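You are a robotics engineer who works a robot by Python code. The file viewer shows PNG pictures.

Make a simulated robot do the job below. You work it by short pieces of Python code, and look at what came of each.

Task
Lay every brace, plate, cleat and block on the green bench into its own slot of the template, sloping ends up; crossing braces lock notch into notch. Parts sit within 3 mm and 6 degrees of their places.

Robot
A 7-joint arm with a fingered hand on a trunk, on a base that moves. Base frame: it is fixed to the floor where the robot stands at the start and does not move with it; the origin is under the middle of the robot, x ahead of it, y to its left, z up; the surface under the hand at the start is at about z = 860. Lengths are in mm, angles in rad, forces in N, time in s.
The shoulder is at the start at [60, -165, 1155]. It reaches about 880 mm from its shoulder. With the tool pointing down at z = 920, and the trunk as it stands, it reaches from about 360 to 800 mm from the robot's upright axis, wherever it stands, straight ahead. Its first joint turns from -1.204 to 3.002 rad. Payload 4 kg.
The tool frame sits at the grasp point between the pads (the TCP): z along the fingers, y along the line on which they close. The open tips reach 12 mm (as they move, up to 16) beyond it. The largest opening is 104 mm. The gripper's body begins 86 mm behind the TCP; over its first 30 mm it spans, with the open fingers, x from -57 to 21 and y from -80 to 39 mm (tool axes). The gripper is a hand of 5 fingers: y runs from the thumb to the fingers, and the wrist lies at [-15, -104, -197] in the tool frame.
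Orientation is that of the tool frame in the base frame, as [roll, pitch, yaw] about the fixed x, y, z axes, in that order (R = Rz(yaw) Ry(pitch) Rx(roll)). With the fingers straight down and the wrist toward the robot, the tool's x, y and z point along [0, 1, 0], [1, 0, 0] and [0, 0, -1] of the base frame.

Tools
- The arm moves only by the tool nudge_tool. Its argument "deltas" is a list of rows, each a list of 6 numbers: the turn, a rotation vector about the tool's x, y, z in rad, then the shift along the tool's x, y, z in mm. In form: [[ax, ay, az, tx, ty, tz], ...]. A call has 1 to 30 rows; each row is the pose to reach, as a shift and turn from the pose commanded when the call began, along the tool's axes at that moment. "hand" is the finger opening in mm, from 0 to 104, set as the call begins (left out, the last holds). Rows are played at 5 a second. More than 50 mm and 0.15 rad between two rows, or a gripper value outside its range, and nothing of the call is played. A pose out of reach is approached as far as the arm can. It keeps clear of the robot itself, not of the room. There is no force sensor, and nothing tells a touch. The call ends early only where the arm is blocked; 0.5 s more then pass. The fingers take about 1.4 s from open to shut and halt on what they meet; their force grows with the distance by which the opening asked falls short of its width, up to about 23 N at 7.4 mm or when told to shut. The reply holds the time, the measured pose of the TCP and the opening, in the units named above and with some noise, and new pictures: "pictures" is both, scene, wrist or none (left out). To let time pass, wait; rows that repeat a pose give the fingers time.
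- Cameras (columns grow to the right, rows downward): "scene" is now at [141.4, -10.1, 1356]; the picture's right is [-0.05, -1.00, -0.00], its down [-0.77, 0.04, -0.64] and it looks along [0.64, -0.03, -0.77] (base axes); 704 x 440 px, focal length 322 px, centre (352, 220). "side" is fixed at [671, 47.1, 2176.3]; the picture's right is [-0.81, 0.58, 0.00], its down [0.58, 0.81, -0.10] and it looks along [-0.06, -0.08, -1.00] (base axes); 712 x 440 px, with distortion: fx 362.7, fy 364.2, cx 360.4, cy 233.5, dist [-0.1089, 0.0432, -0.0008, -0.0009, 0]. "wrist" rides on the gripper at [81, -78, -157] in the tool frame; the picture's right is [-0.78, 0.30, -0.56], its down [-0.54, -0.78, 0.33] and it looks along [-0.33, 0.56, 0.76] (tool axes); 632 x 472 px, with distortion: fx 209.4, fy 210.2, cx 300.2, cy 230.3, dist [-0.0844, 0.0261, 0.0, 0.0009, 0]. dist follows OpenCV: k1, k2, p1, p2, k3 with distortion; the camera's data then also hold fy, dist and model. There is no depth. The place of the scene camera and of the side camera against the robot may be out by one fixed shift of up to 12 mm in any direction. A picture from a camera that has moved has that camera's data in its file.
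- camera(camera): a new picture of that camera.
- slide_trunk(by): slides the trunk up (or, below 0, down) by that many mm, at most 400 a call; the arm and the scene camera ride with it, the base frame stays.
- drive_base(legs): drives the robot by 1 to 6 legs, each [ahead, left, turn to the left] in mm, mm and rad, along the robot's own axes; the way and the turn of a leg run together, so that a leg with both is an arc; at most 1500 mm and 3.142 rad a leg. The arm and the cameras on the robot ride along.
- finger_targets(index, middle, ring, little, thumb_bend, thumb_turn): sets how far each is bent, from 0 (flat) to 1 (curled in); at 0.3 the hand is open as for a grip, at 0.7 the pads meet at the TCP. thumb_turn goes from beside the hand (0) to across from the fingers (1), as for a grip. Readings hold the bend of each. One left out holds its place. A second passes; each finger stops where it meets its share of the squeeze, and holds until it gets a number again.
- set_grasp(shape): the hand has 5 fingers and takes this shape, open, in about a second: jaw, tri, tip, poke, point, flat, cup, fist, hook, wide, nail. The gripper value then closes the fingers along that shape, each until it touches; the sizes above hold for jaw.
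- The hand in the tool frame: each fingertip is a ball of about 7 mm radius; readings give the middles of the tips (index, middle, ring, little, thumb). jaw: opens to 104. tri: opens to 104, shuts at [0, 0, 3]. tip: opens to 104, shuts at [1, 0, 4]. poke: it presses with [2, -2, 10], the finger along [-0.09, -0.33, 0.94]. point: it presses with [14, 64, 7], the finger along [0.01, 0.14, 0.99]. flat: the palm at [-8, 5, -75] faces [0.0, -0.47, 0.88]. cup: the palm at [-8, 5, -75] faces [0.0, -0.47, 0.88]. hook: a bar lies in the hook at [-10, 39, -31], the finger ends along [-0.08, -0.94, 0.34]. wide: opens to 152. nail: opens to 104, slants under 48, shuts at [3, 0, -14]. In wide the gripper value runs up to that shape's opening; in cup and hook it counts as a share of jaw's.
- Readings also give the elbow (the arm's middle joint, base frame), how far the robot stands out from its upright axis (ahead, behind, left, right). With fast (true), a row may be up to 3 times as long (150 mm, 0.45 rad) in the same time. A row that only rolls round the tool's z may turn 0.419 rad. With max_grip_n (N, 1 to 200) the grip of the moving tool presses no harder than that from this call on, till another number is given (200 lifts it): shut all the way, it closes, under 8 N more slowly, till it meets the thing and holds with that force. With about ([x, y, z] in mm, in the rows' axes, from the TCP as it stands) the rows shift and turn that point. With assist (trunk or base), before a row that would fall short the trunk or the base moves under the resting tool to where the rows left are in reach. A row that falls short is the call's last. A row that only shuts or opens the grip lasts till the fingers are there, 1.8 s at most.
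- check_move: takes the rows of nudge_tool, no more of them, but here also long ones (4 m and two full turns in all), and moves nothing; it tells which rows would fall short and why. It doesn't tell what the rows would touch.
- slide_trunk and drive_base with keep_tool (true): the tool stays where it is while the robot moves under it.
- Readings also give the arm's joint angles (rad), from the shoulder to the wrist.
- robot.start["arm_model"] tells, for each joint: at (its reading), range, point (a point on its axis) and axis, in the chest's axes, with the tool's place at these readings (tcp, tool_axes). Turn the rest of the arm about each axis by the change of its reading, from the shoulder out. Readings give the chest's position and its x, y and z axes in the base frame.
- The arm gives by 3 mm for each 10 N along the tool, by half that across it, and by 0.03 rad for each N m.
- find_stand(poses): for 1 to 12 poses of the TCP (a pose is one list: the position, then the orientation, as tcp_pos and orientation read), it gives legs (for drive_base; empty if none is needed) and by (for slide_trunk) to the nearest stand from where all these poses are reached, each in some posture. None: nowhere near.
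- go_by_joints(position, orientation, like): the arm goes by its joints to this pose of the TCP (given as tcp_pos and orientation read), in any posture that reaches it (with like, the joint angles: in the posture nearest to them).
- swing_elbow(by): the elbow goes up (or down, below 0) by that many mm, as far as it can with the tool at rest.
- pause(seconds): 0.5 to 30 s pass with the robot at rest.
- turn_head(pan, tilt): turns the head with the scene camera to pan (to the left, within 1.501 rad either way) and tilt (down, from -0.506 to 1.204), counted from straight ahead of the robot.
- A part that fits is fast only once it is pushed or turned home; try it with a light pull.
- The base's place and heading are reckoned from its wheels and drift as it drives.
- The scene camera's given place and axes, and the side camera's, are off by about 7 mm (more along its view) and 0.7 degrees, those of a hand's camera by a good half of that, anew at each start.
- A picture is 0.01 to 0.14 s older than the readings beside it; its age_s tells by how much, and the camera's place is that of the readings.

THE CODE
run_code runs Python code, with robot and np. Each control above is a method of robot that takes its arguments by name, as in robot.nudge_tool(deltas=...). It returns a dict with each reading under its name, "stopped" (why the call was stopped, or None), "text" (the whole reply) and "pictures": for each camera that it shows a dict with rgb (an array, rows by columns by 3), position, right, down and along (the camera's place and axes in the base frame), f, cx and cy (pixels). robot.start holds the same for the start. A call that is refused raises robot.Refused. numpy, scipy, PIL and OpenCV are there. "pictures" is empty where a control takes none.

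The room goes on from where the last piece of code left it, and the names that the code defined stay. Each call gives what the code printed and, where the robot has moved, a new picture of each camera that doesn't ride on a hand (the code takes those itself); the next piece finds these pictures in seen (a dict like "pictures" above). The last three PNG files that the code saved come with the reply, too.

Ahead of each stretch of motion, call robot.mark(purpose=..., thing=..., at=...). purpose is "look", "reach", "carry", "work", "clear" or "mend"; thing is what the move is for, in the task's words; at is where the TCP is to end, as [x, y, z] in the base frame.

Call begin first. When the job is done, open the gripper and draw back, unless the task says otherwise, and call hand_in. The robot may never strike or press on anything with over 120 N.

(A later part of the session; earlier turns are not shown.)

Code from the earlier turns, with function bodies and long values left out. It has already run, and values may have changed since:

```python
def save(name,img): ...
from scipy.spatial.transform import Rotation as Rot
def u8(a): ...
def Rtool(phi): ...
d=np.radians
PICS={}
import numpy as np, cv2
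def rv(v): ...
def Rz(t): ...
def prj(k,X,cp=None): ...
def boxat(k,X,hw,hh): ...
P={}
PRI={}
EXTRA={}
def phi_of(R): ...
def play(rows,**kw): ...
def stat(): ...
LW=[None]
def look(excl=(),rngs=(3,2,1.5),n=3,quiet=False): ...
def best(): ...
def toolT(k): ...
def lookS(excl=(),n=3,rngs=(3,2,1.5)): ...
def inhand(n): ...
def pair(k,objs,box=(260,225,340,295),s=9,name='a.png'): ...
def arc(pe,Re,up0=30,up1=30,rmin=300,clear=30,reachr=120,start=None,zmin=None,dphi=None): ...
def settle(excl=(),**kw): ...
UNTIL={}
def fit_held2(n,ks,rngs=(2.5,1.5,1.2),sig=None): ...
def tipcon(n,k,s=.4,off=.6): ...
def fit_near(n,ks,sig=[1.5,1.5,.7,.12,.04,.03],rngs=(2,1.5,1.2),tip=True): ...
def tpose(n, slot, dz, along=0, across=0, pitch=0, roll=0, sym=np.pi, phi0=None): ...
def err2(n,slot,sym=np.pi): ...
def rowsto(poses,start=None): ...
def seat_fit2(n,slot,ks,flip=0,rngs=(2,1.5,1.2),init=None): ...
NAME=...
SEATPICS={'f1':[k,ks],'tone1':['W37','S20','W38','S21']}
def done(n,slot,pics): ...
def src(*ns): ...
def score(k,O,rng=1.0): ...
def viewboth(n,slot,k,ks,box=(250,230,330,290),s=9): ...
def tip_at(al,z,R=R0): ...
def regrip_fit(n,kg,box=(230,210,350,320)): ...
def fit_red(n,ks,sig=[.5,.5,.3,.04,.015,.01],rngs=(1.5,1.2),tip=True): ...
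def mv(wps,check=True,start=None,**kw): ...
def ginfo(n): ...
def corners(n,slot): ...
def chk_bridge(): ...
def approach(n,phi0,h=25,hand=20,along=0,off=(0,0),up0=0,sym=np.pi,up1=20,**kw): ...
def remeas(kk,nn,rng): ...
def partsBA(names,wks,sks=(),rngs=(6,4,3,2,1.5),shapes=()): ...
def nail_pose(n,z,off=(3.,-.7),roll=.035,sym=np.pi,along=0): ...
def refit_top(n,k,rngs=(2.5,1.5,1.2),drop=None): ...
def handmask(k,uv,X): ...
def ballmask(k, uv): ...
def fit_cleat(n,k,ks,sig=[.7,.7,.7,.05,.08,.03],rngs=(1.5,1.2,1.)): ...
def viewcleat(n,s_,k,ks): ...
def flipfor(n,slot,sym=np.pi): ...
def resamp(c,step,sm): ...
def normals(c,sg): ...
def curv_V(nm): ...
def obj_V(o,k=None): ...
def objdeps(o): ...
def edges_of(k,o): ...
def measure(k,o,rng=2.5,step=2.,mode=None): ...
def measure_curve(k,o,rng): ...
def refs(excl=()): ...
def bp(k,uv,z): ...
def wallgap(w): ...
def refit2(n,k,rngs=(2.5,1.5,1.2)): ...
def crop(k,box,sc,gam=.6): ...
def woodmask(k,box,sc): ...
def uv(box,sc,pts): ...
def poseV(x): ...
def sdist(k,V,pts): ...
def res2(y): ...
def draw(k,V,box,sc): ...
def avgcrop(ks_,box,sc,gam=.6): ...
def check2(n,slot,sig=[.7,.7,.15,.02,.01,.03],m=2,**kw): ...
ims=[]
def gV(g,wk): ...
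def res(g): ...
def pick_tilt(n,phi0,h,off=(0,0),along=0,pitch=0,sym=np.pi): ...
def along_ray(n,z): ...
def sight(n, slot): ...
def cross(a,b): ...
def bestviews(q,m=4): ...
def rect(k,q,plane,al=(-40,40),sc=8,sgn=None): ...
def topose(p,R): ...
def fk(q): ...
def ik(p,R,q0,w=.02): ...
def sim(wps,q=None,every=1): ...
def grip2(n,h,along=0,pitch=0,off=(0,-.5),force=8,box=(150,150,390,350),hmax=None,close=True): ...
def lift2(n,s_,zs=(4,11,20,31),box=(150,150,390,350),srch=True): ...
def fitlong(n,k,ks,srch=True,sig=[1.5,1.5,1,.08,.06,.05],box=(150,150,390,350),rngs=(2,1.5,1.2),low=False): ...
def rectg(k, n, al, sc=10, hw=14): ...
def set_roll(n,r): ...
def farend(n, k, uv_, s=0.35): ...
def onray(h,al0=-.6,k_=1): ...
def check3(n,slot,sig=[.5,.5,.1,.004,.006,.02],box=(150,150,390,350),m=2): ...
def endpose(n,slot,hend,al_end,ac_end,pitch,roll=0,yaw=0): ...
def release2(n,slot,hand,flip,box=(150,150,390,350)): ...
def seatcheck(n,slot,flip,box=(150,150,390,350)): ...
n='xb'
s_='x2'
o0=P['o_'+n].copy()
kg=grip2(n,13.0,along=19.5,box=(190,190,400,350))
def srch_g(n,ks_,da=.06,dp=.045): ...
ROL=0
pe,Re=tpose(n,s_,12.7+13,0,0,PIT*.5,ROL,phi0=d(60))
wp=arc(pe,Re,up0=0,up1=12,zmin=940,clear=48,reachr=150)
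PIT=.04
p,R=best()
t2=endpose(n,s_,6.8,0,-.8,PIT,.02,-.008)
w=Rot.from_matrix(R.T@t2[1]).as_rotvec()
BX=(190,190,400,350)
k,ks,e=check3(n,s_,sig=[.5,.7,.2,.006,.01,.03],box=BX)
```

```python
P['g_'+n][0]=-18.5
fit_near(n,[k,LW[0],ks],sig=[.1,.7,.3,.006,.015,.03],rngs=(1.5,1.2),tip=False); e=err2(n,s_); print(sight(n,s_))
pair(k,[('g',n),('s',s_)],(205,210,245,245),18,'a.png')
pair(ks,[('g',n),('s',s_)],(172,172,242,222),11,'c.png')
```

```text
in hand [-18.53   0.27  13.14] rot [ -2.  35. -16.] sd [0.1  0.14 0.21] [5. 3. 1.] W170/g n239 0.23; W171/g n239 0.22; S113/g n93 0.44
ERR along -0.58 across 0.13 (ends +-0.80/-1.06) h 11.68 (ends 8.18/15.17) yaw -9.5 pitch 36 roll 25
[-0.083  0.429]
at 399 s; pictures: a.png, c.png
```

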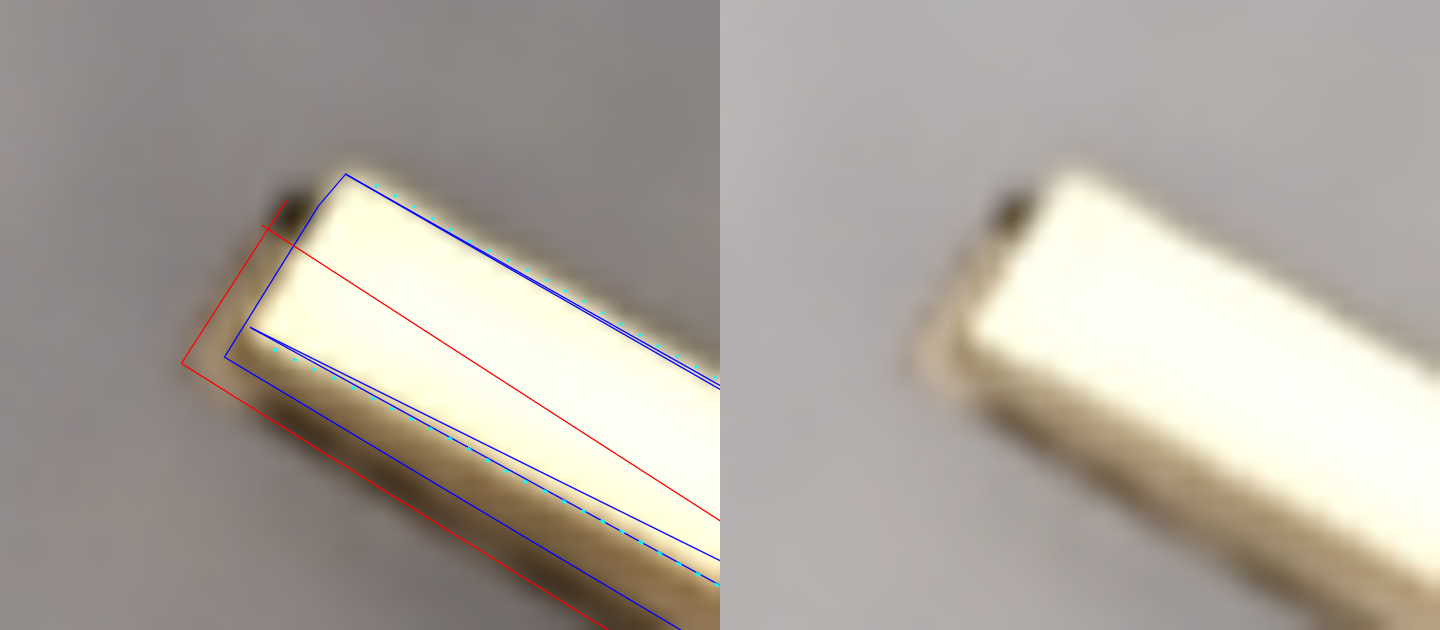

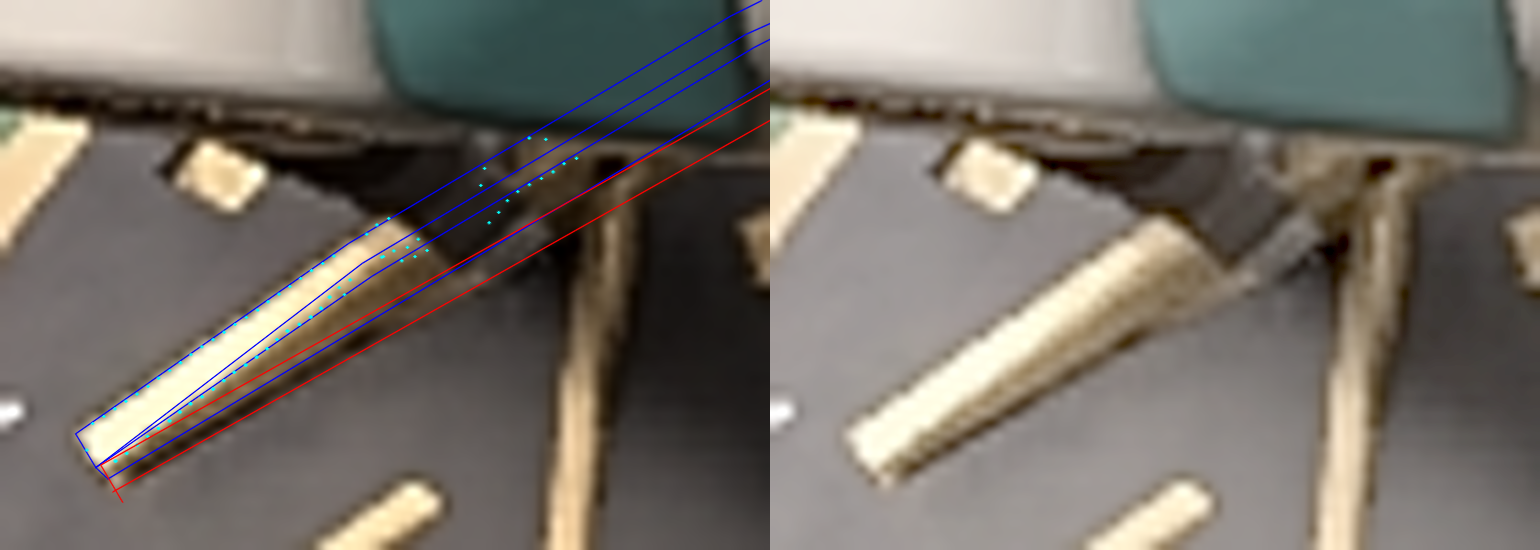

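```python
ts=[endpose(n,s_,6.0,-.3,-.8,.044,.03,-.008),endpose(n,s_,4.0,-.3,-.6,.048,.03,-.006),endpose(n,s_,2.8,-.3,0,.049,.03,0),endpose(n,s_,1.8,-.2,.6,.05,.03,.006),endpose(n,s_,1.0,-.1,.7,.05,.03,.007)]
play(rowsto(ts)); stat()
k,ks,e=check3(n,s_,sig=[.15,.7,.2,.006,.01,.03],box=BX)
```

```text
t 400.2 tcp [607.1 556.8 898.8] phi 58.48 zaxis [ 0.058 -0.072] open 4.0 q [ 1.13 -0.04 -1.52  1.38  0.56 -1.26  0.98] elbow [648.5, 169.5, 1115.8]
  tips [[8.5, 8.5, 3.2], [-7.7, 9.5, 3.8], [-25.2, -4.8, -66.0], [-37.1, -4.8, -70.8], [-1.4, -10.6, 2.8]]
W172 corr [-2.24 -1.99 -0.28] [1.2 1.4 1.8] sd [0.05 0.05 0.07] W172/s n521 0.11
W173 corr [-2.24 -1.99 -0.29] [1.2 1.4 1.8] sd [0.05 0.05 0.07] W173/s n526 0.11
in hand [-18.61   0.01  12.98] rot [  1.  45. -29.] sd [0.15 0.12 0.18] [5. 3. 1.] W172/g n246 0.23; W173/g n249 0.22
ERR along 0.26 across -0.46 (ends +-1.08/-0.16) h 7.69 (ends 3.78/11.60) yaw -6.3 pitch 40 roll 34
dg [-0.076 -0.26  -0.155  0.003  0.01  -0.013] sag [-0.8 -0.3  1.9]
at 401 s; pictures: scene, side, a.png, c.png
```

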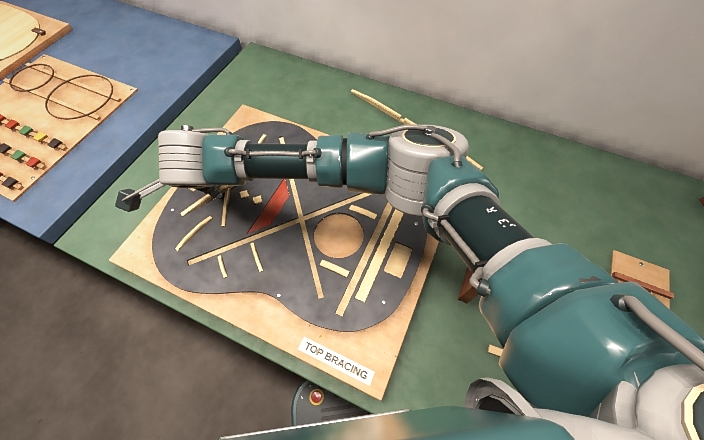

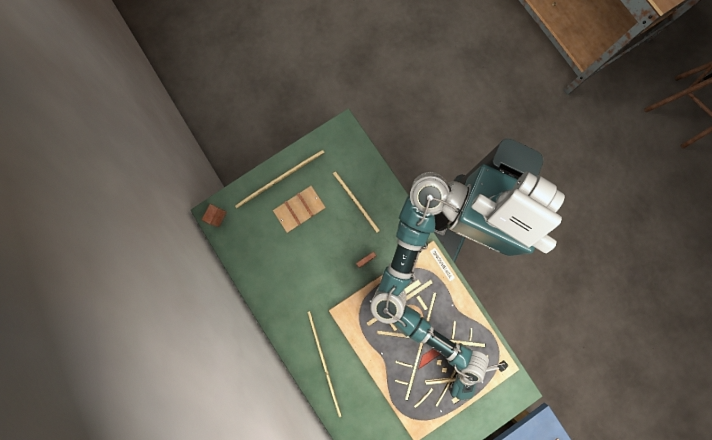

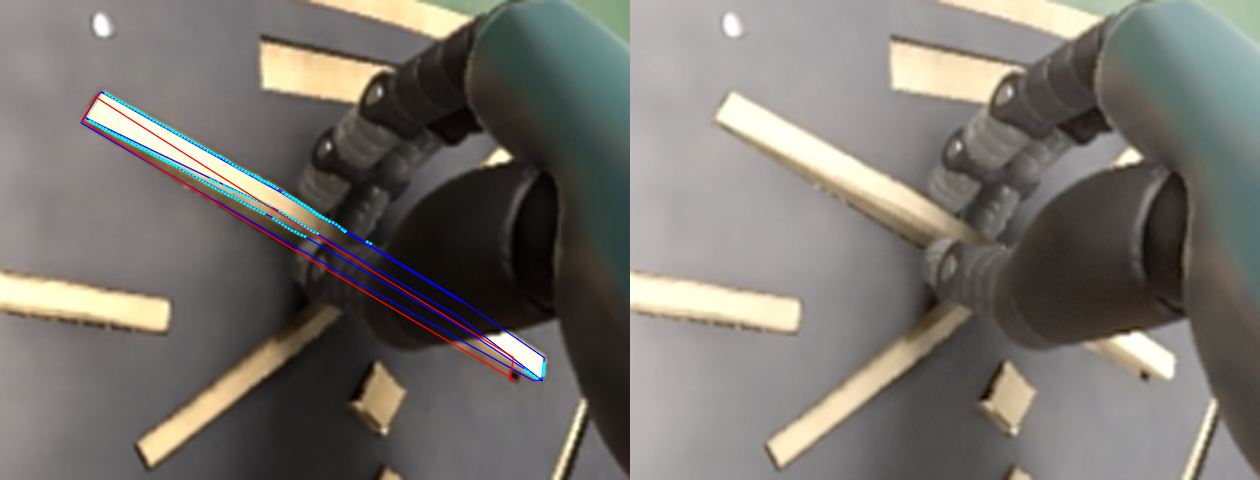

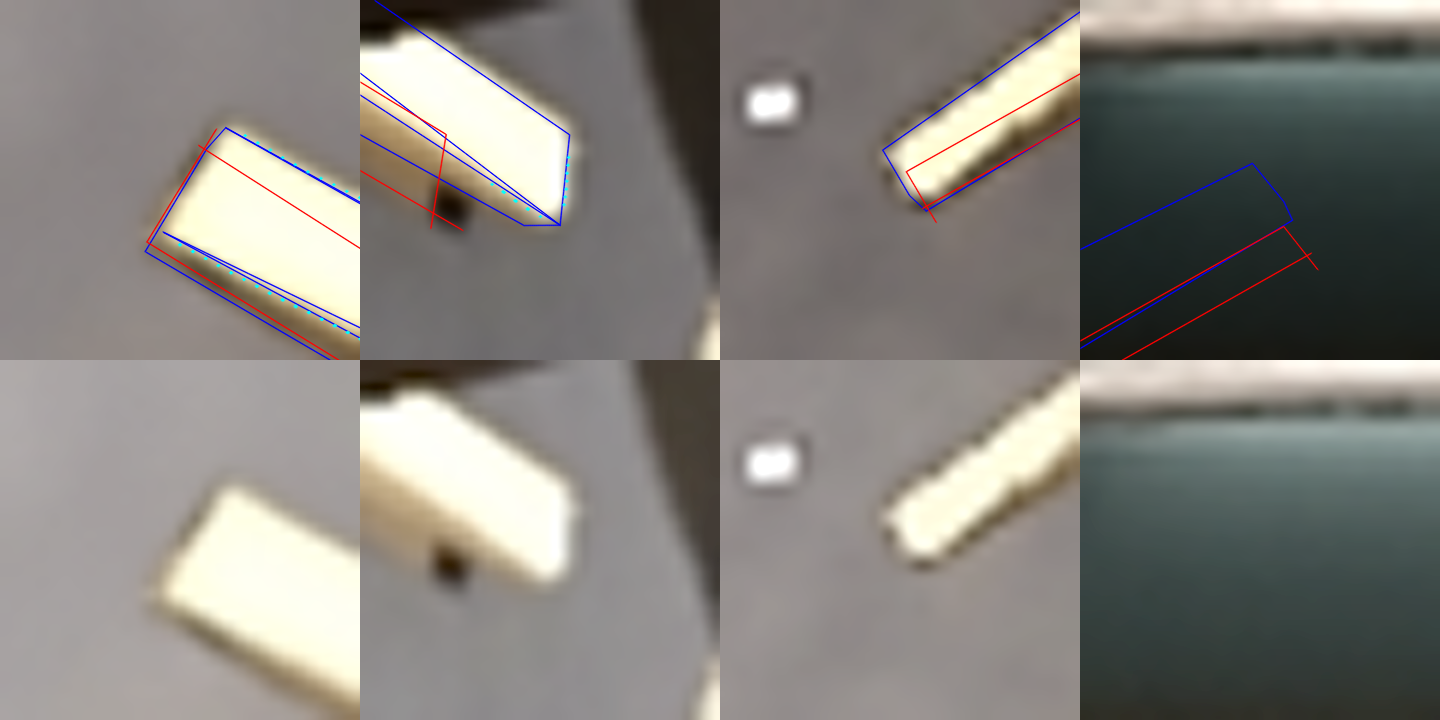

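```python
ts=[endpose(n,s_,2.8,0,-.2,.05,.02,-.001),endpose(n,s_,1.7,0,.3,.062,.02,.003)]
p,R=best(); print(ts[1][0]-p)
play(rowsto(ts)); stat()
k,ks,e=check3(n,s_,sig=[.15,.7,.2,.006,.01,.03],box=BX)
```

```text
[ 0.096  0.494 -0.358]
t 401.4 tcp [607.1 556.5 898. ] phi 57.96 zaxis [ 0.079 -0.069] open 4.7 q [ 1.14 -0.04 -1.54  1.39  0.55 -1.26  1.01] elbow [647.1, 169.4, 1117.7]
  tips [[9.1, 8.9, 2.9], [-8.2, 9.3, 3.6], [-25.2, -4.8, -66.0], [-37.1, -4.8, -70.8], [-1.7, -11.9, 3.0]]
W174 corr [-0.49 -2.91 -1.16] [-0.1  0.6  3. ] sd [0.05 0.04 0.07] W174/s n512 0.12
W175 corr [-0.5  -2.91 -1.14] [0.  0.4 3. ] sd [0.05 0.04 0.07] W175/s n487 0.12
in hand [-18.66  -0.19  12.79] rot [  2.  62. -39.] sd [0.15 0.13 0.18] [5. 3. 1.] W174/g n247 0.27; W175/g n242 0.28
ERR along 0.21 across -0.45 (ends +-1.08/-0.18) h 7.66 (ends 3.77/11.55) yaw -6.4 pitch 40 roll 21
dg [-0.058 -0.194 -0.189  0.     0.016 -0.01 ] sag [-0.8 -1.2  1.2]
at 402 s; pictures: scene, side, a.png, c.png
```

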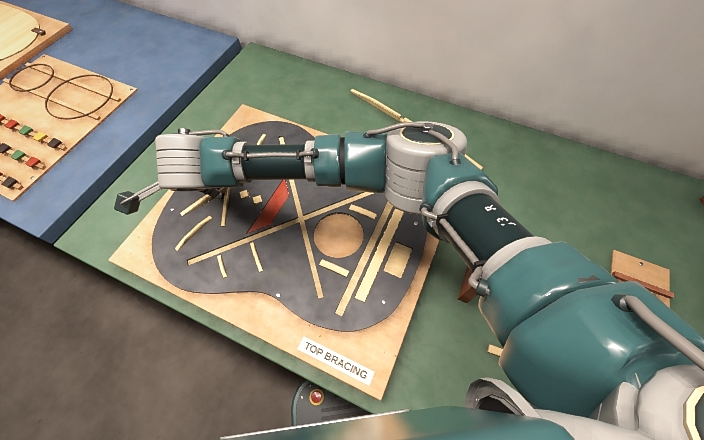

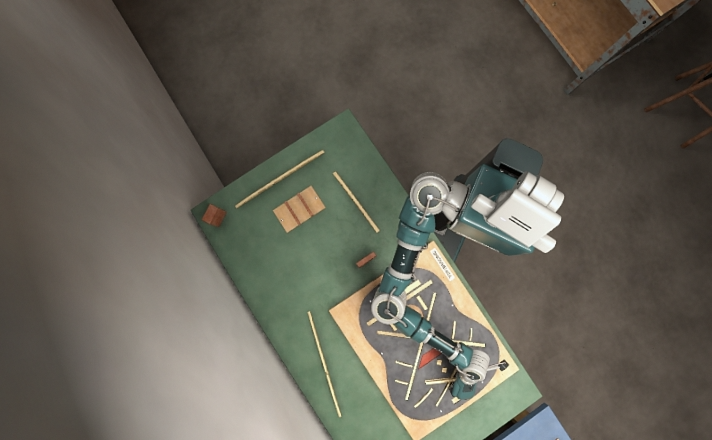

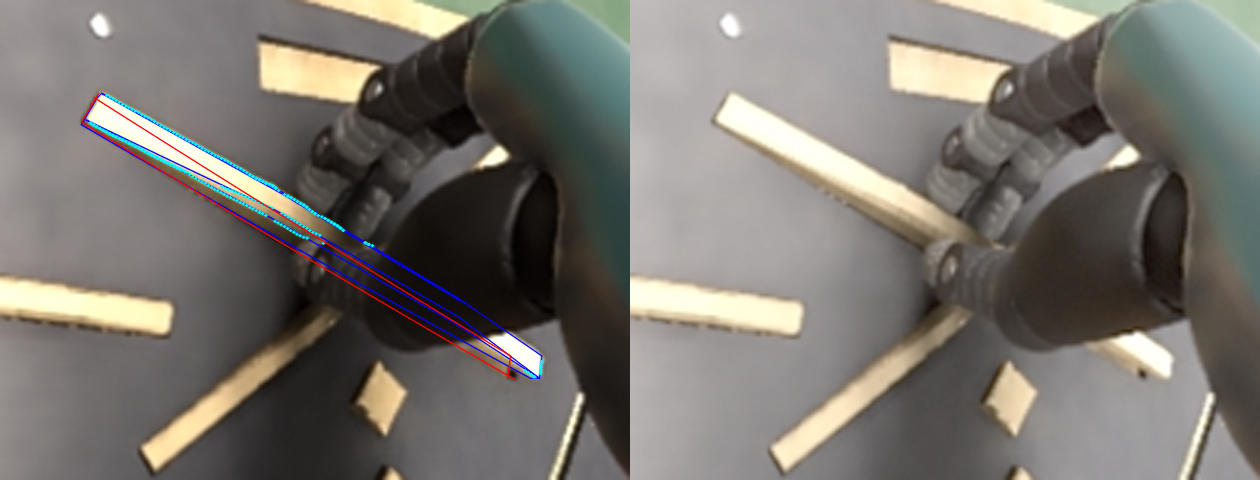

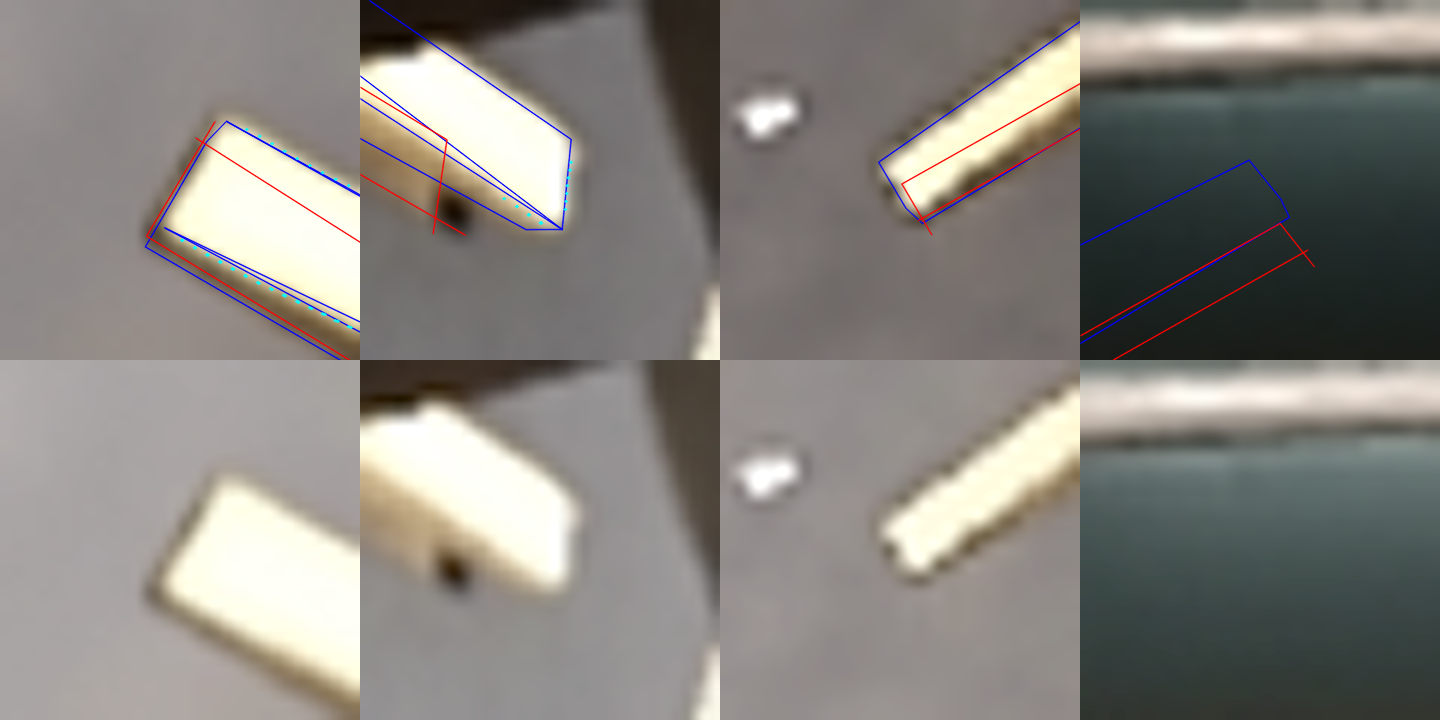

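```python
import matplotlib
def prof(q,slot,a0,a1,sg):
    s=P['s_'+slot]; R=toolT(q)[0]; Ro=Rz(s[2]); ex=max([Ro[:,0],-Ro[:,0]],key=lambda a:a@R[:,0]); ey=np.cross([0,0,-1],ex); c=np.r_[s[:2],P['tz'][0]+4]
    a=np.arange(a0,a1,.25)+s[3]/2; b=np.arange(-10,10,.1); X=c+a[None,:,None]*ex+b[:,None,None]*ey
    U=np.array(prj(q,X.reshape(-1,3))).reshape(*X.shape[:2],2).astype(np.float32); im=cv2.remap(PICS[q]['rgb'].astype(np.float32),U[...,0],U[...,1],cv2.INTER_CUBIC)
    return b,im
ims=[]
for q,sl_ in (('W170','x2'),('W172','x2'),('W174','x2'),('W156','x1'),('W158','x1'),('W162','x1'),('W164','x1')):
    b,im=prof(q,sl_,-60,5,1); w=P['s_'+sl_][4]/2; v=u8(255*np.clip(im/255,0,1)**.7)[::-1]; v=cv2.resize(v,None,fx=3,fy=1).copy()
    for y in (-w,w):
        r=int((10-y)*10); 
        for c in range(0,v.shape[1],60): cv2.line(v,(c,r),(c+12,r),(255,0,0),1)
    cv2.putText(v,q,(3,20),0,.6,(0,0,255),2); ims.append(v)
ims.append(np.zeros_like(ims[0])); save('a.png',np.hstack([np.vstack(ims[:4]),np.vstack(ims[4:])]))
```

```text
Traceback (most recent call last):
  File "code225", line 1, in <module>
    import matplotlib
ModuleNotFoundError: No module named 'matplotlib'
at 402 s; pictures: none, as the robot has not moved
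```

```python
def prof(q,slot,a0,a1,sg=1):
    s=P['s_'+slot]; R=toolT(q)[0]; Ro=Rz(s[2]); ex=max([Ro[:,0],-Ro[:,0]],key=lambda a:a@R[:,0]); ey=np.cross([0,0,-1],ex); c=np.r_[s[:2],P['tz'][0]+4]
    a=sg*(np.arange(a0,a1,.25)+s[3]/2); b=np.arange(-10,10,.1); X=c+a[None,:,None]*ex+b[:,None,None]*ey
    U=np.array(prj(q,X.reshape(-1,3))).reshape(*X.shape[:2],2).astype(np.float32); im=cv2.remap(PICS[q]['rgb'].astype(np.float32),U[...,0],U[...,1],cv2.INTER_CUBIC)
    return b,im
def endview(q,sl_,sg=1):
    b,im=prof(q,sl_,-55,5,sg); w=P['s_'+sl_][4]/2; v=u8(255*np.clip(im/255,0,1)**.7)[::-1]; v=cv2.resize(v,None,fx=2.5,fy=1).copy()
    for y in (-w,w):
        r=int((10-y)*10); 
        for c in range(0,v.shape[1],60): cv2.line(v,(c,r),(c+12,r),(255,0,0),1)
    for r in range(0,200,30): cv2.line(v,(550,r),(550,r+8),(255,0,0),1)
    cv2.putText(v,q,(3,20),0,.6,(0,0,255),2); return v
ims=[endview(q,sl_) for q,sl_ in (('W170','x2'),('W172','x2'),('W174','x2'),('W156','x1'),('W158','x1'),('W162','x1'),('W164','x1'),('W154','x1'))]
save('a.png',np.hstack([np.vstack(ims[:4]),np.vstack(ims[4:])]))
```

```text
at 402 s; pictures: a.png
```

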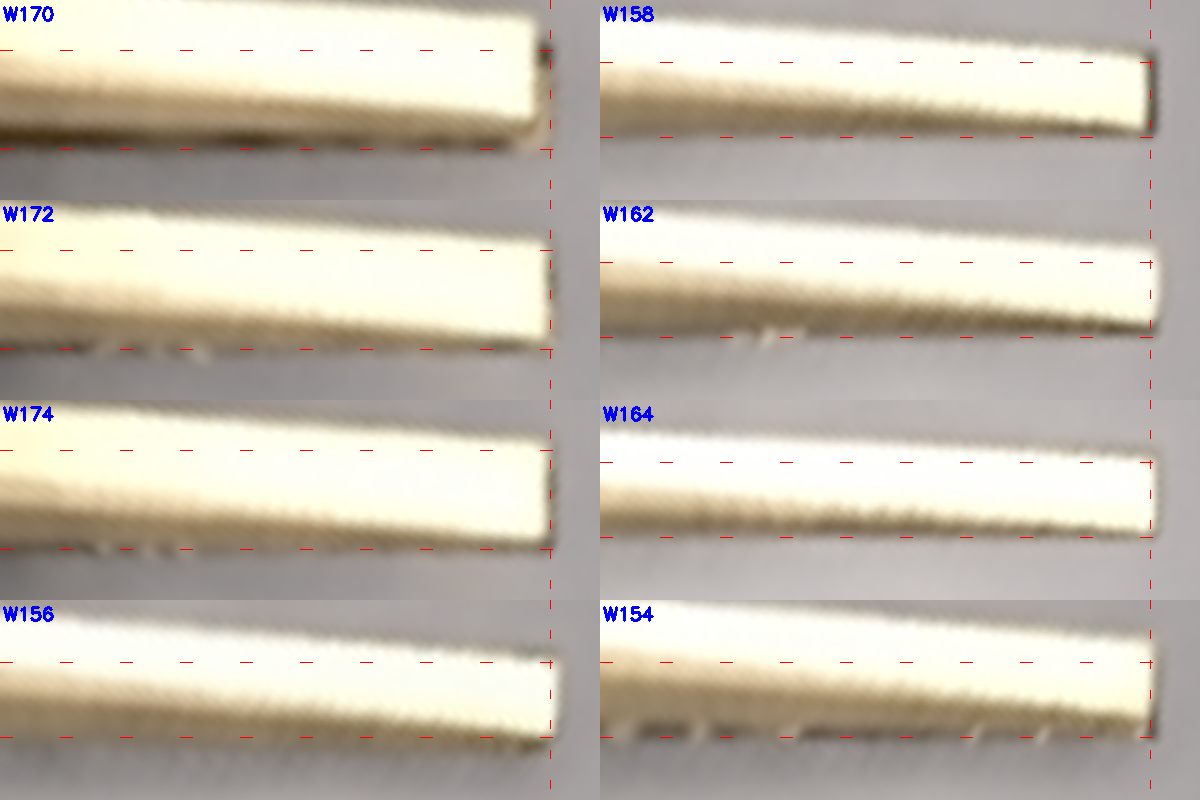

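```python
k,ks=release2(n,s_,12,0,box=BX)
save('b.png',np.vstack([endview(k,s_),endview(k,s_,-1)]))
```

```text
t 403.2 tcp [607.8 557.8 900.1] phi 58.08 zaxis [ 0.079 -0.069] open 12.7 q [ 1.14 -0.04 -1.54  1.39  0.56 -1.26  1.01] elbow [647.1, 169.4, 1117.7]
  tips [[7.1, 11.5, 2.7], [-9.0, 12.9, 4.2], [-25.2, -4.8, -66.0], [-37.1, -4.8, -70.8], [-0.7, -13.9, 2.9]]
W176 corr [-0.41 -2.96 -1.28] [-0.3  0.4  2.9] sd [0.05 0.05 0.07] W176/s n503 0.12
SEAT xb along -1.66 across -0.77 dz 0.86 (ends 1.76 -0.05) yaw 7 roll -64 sd dz 1.00 end 1.54 W176/p n227 0.26; S116/p n93 0.25
at 404 s; pictures: scene, side, a.png, c.png, b.png
```

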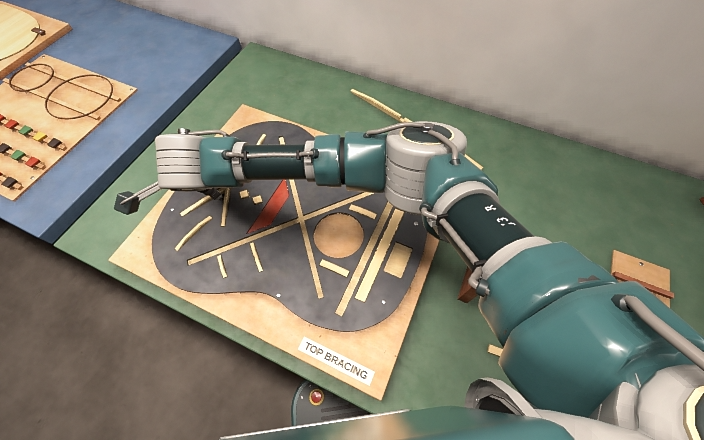

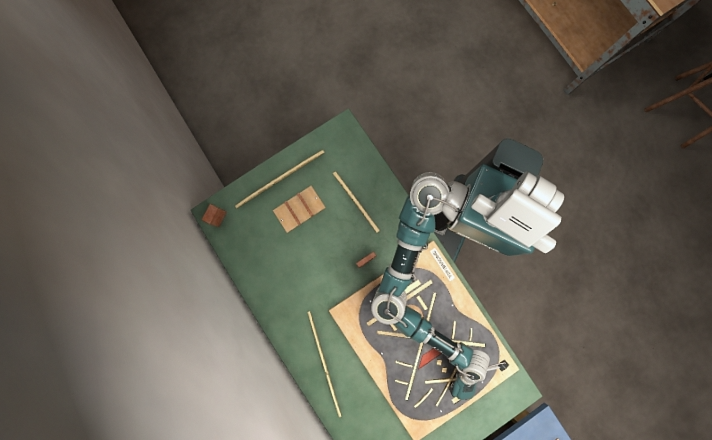

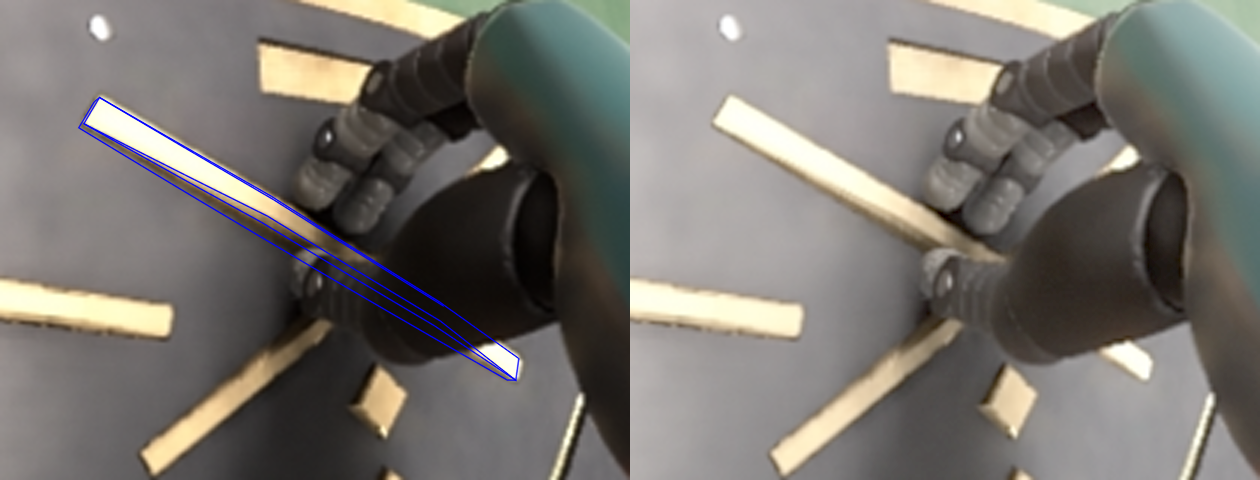

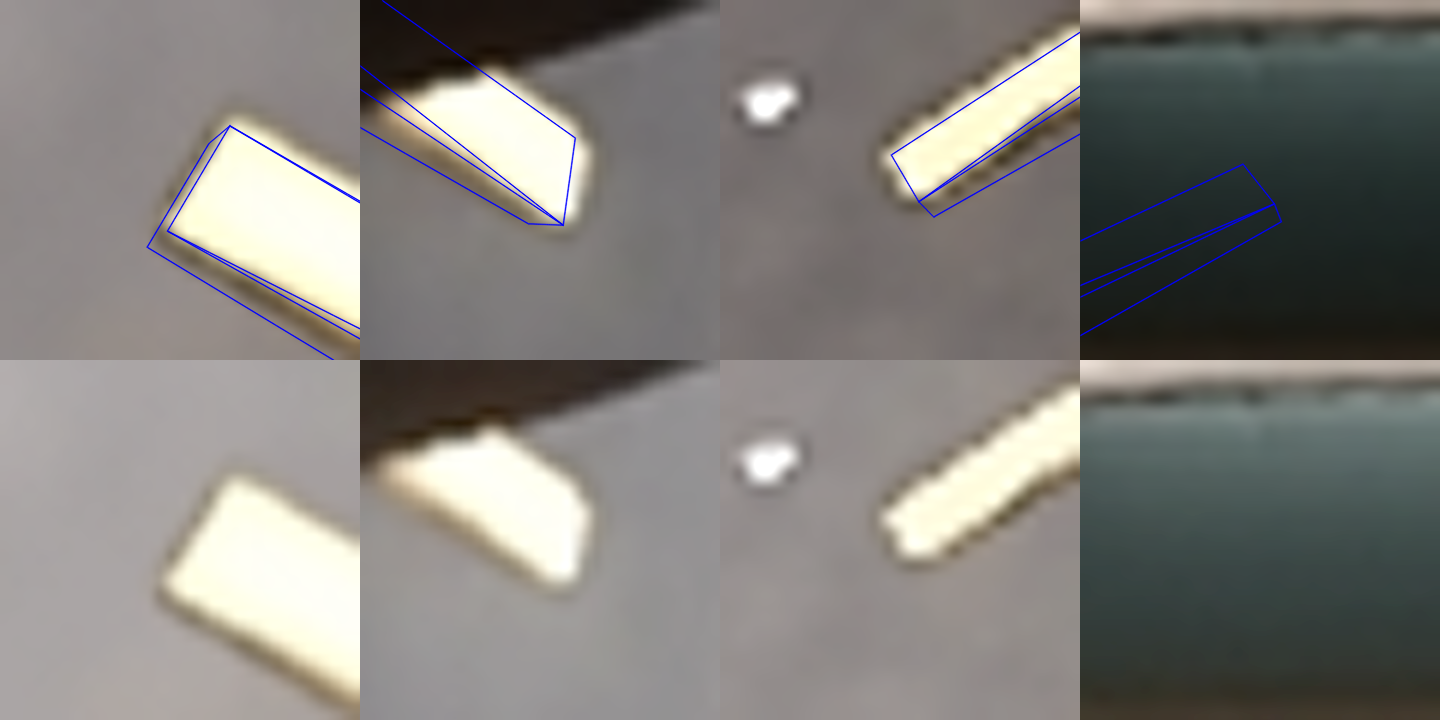

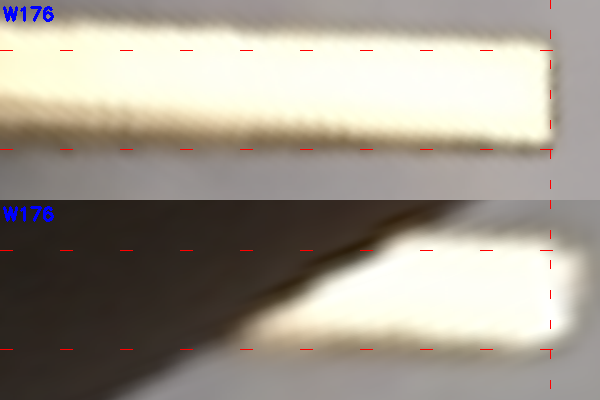

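```python
p,R=best(); Rl=Rtool(d(52)); w=Rot.from_matrix(R.T@Rl).as_rotvec(); dx=-Rtool(d(58))[:,0]
robot.mark(purpose='clear',thing=NAME[n],at=list(p+dx*62+[0,0,24]))
play(rowsto([(p+[0,0,3],R),(p+[0,0,11],R),(p+dx*6+[0,0,19],R@rv(.3*w)),(p+dx*24+[0,0,23],R@rv(.6*w)),(p+dx*46+[0,0,24],R@rv(.9*w)),(p+dx*58+[0,0,24],R@rv(w)),(p+dx*62+[0,0,24],R@rv(w))]),hand=18); stat()
k2,ks2=seatcheck(n,s_,0,box=(150,150,390,350))
save('b.png',crop(k2,boxat(k2,[630.2,540,890],35,28),14,.8))
seat_fit2(n,s_,[k,ks,k2,ks2]); seat_fit2('xa','x1',SEATPICS['xa']+[k,k2])
```

```text
t 405.9 tcp [659.7 524.4 922.2] phi 52.11 zaxis [ 0.004 -0.005] open 17.8 q [ 1.13  0.13 -1.44  1.5   0.59 -1.25  1.03] elbow [676.6, 121.4, 1118.5]
  tips [[7.3, 16.0, 4.2], [-9.6, 16.2, 3.7], [-25.6, -6.8, -55.6], [-37.1, -8.1, -62.5], [-0.3, -17.1, 3.2]]
W177 corr [-2.17 -1.69 -1.04] [ 0.5 -0.8  1. ] sd [0.08 0.08 0.05] W177/s n403 0.14
SEAT xb along 0.28 across -0.76 dz 0.66 (ends 1.40 -0.08) yaw 4 roll -76 sd dz 0.29 end 0.50 W177/p n406 0.19; S117/p n213 0.25
SEAT xb along 0.26 across -0.67 dz 0.76 (ends 1.41 0.11) yaw 4 roll -70 sd dz 0.25 end 0.43 W176/p n239 0.26; S116/p n97 0.28; W177/p n410 0.20; S117/p n212 0.24
SEAT xa along -0.22 across -0.92 dz -0.76 (ends 0.02 -1.53) yaw 3 roll -57 sd dz 0.10 end 0.15 W164/p n286 0.20; S110/p n120 0.46; W176/p n164 0.18; W177/p n348 0.60
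at 406 s; pictures: scene, side, a.png, c.png, b.png
```

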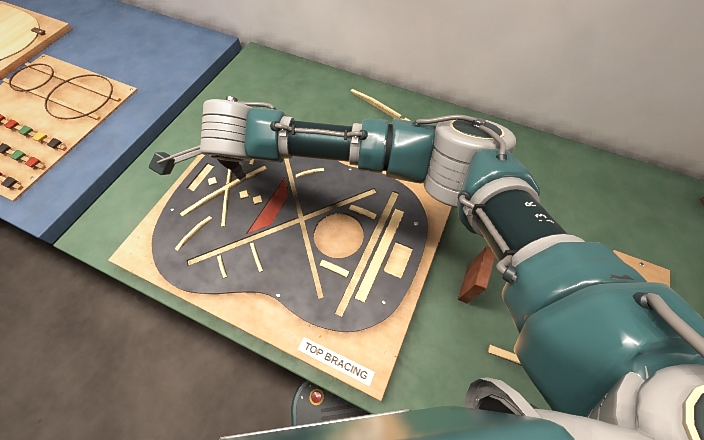

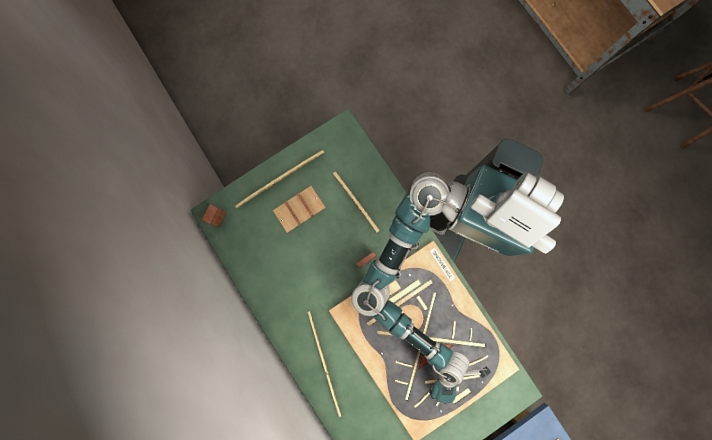

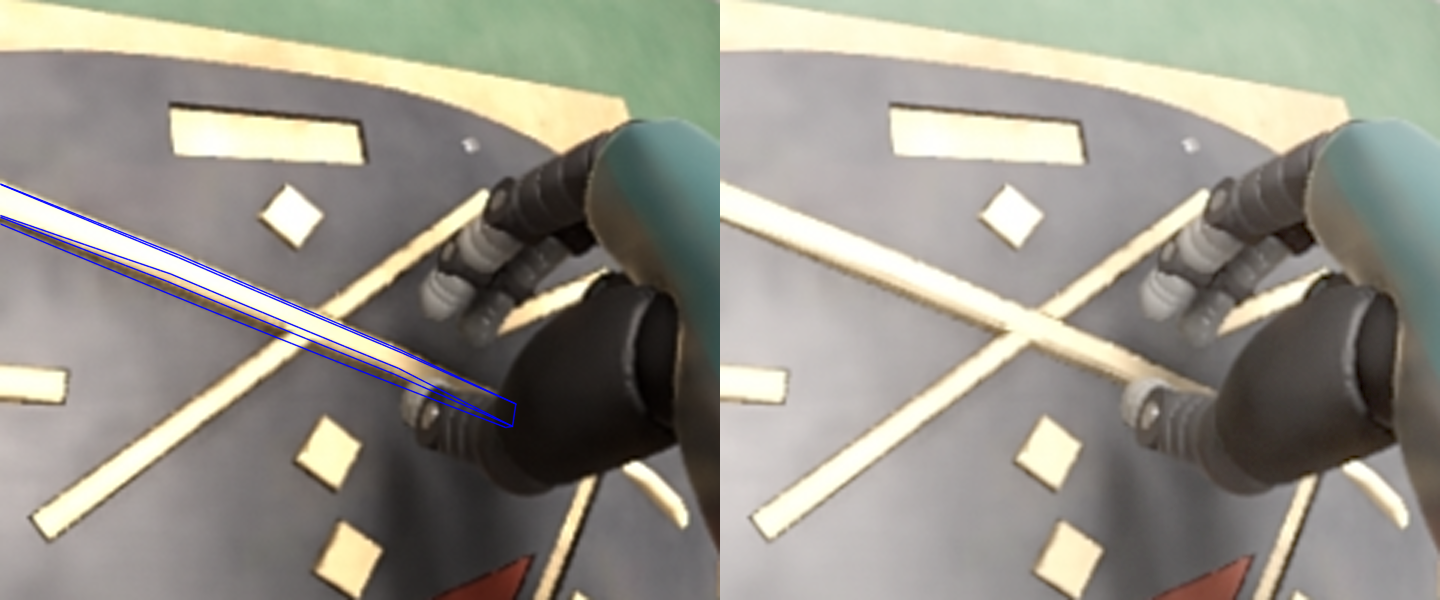

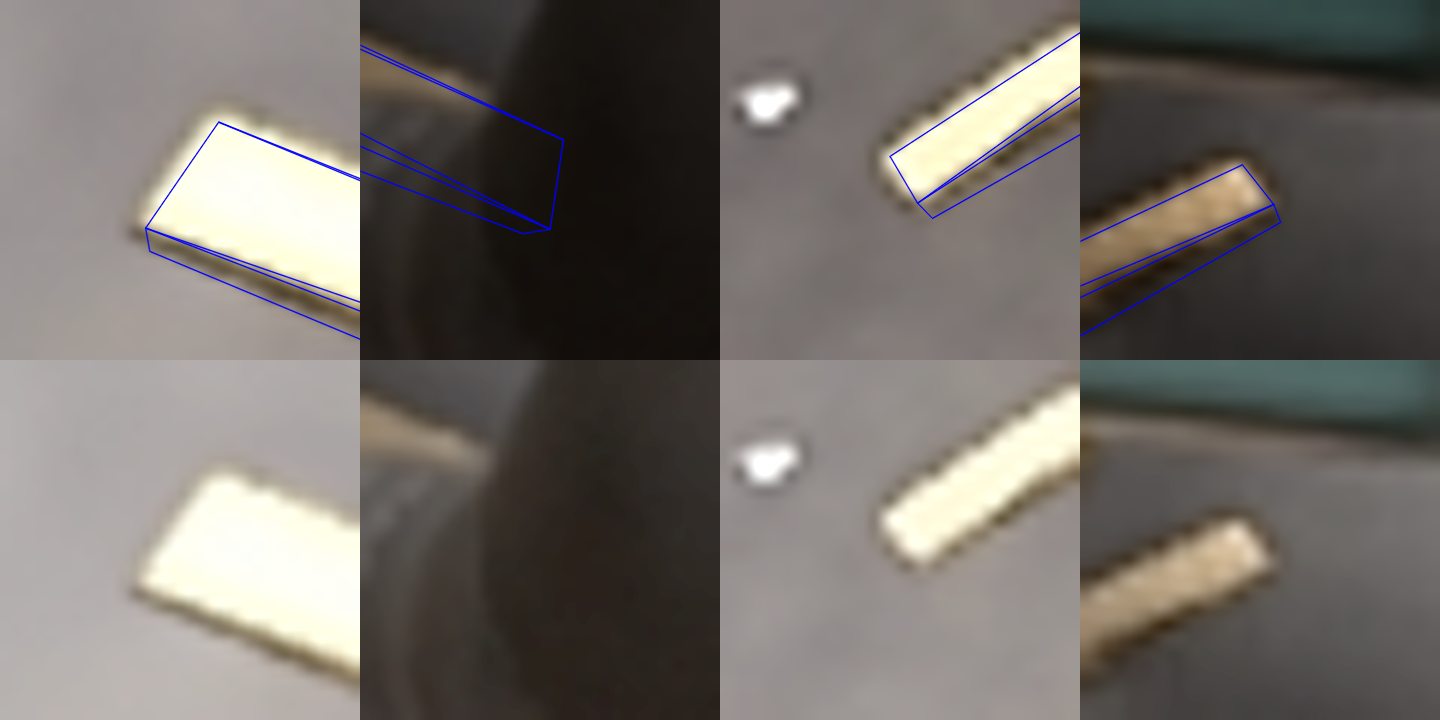

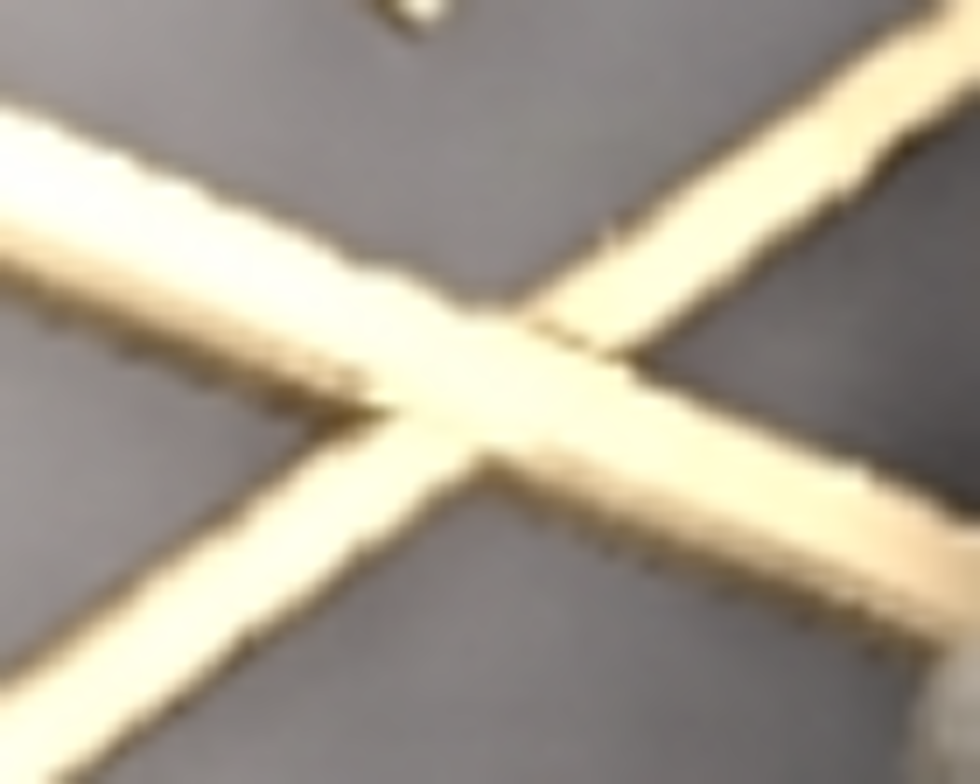

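```python
done(n,s_,[k,ks,k2,ks2]); 
n='XA'; s_='X1'
pe,Re=pick_tilt(n,d(-18),32,along=0); print(pe,np.degrees(phi_of(Re)))
wp=arc(pe,Re,up0=0,up1=16); g_=wallgap(wp); print(g_); assert g_.min()>30
robot.mark(purpose='reach',thing=NAME[n],at=list(pe-[0,0,17]))
mv(wp); stat(); k=settle(excl=[n]); UNTIL[n]=list(PICS); o0=P['o_'+n].copy(); PRI['o_'+n][0][:]=o0; PRI['o_'+n][1][:3]=[1.5,1.5,.02]; refit2(n,k); print('off',(best()[0]-pe).round(2))
BL=(60,80,420,380); pair(k,[('p',n)],BL,2)
ks=lookS(excl=[n]); seat_fit2('xb','x2',SEATPICS['xb']+[ks]); save('b.png',crop(ks,(160,120,310,250),7,.8))
```

```text
[964.04  239.488 892.087] -18.314238760488724
[321. 290. 261. 233. 207. 183. 161. 141. 123. 101.  79.  59.  59.]
15 rows
t 409.9 tcp [964.2 241.2 892.4] phi -18.47 zaxis [ 0.002 -0.   ] open 17.8 q [ 1.08  0.56 -1.25  1.26  0.52 -1.46  1.55] elbow [711.8, -22.8, 1123.9]
  tips [[7.3, 16.0, 4.2], [-9.6, 16.2, 3.7], [-25.6, -6.8, -55.6], [-37.1, -8.1, -62.5], [-0.3, -17.1, 3.2]]
Traceback (most recent call last):
  File "code229", line 6, in <module>
    mv(wp); stat(); k=settle(excl=[n]); UNTIL[n]=list(PICS); o0=P['o_'+n].copy(); PRI['o_'+n][0][:]=o0; PRI['o_'+n][1][:3]=[1.5,1.5,.02]; refit2(n,k); print('off',(best()[0]-pe).round(2))
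                      ~~~~~~^^^^^^^^^^
  File "code31", line 32, in settle
    keep(robot.pause(seconds=0.5)); return look(excl,**kw)
                                           ~~~~^^^^^^^^^^^
  File "code15", line 8, in look
    NW[0]+=1; k='W%d'%NW[0]; snap(k,'wrist',n); addpic(k,ST); e,s_=localize(k,refs(excl),rngs,loose=False); LW[0]=k
                                                                   ~~~~~~~~^^^^^^^^^^^^^^^^^^^^^^^^^^^^^^^
  File "code70", line 10, in localize
    s_=sd('p_'+k); PRI['p_'+k][1][:]=sg
KeyError: 'p_W178'
at 410 s; pictures: scene, side
```

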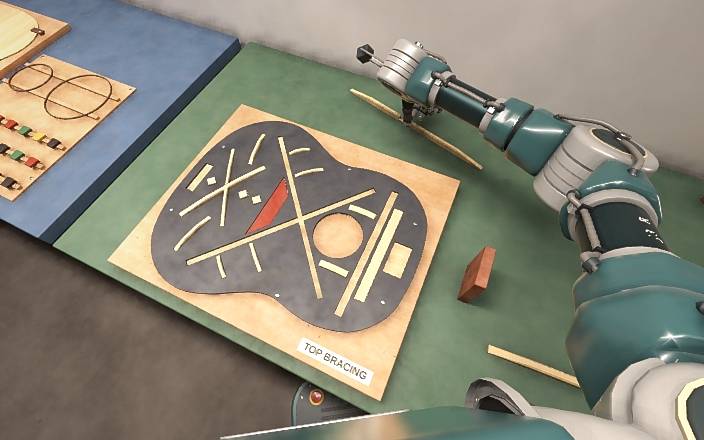

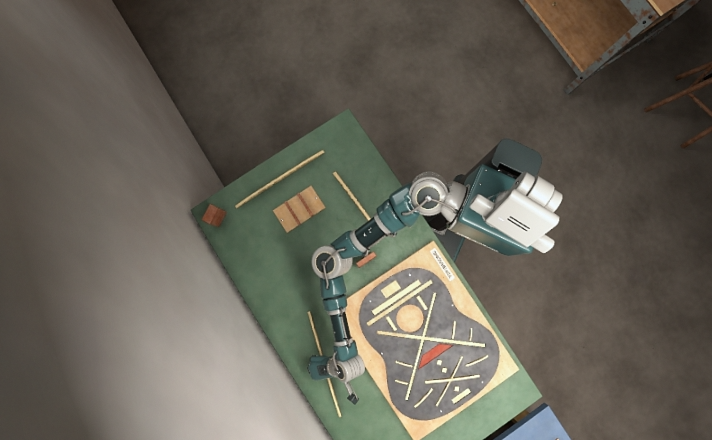

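```python
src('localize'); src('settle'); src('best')
k=look(); print('off',(best()[0]-pe).round(2))
BL=(40,60,460,400); pair(k,[('p',n)],BL,2)
ks=lookS(excl=[n]); seat_fit2('xb','x2',SEATPICS['xb']+[ks]); save('b.png',crop(ks,(160,120,310,250),7,.8))
```

```text
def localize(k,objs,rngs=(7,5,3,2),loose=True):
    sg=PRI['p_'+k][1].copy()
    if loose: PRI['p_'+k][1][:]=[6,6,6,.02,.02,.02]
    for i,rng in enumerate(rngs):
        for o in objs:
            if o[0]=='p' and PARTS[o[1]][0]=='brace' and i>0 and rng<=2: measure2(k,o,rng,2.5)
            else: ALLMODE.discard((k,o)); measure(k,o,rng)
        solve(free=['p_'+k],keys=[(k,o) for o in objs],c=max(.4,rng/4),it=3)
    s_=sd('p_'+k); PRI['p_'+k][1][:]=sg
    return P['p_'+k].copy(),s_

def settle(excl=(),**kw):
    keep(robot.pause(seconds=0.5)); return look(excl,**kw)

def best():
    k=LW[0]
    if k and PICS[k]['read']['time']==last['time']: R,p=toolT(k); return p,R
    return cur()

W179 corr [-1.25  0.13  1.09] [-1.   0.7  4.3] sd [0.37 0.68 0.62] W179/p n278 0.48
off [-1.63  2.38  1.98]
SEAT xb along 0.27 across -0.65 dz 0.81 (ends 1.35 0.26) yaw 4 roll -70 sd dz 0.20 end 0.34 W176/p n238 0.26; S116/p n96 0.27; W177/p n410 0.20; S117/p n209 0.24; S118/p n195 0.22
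at 410 s; pictures: a.png, b.png
```

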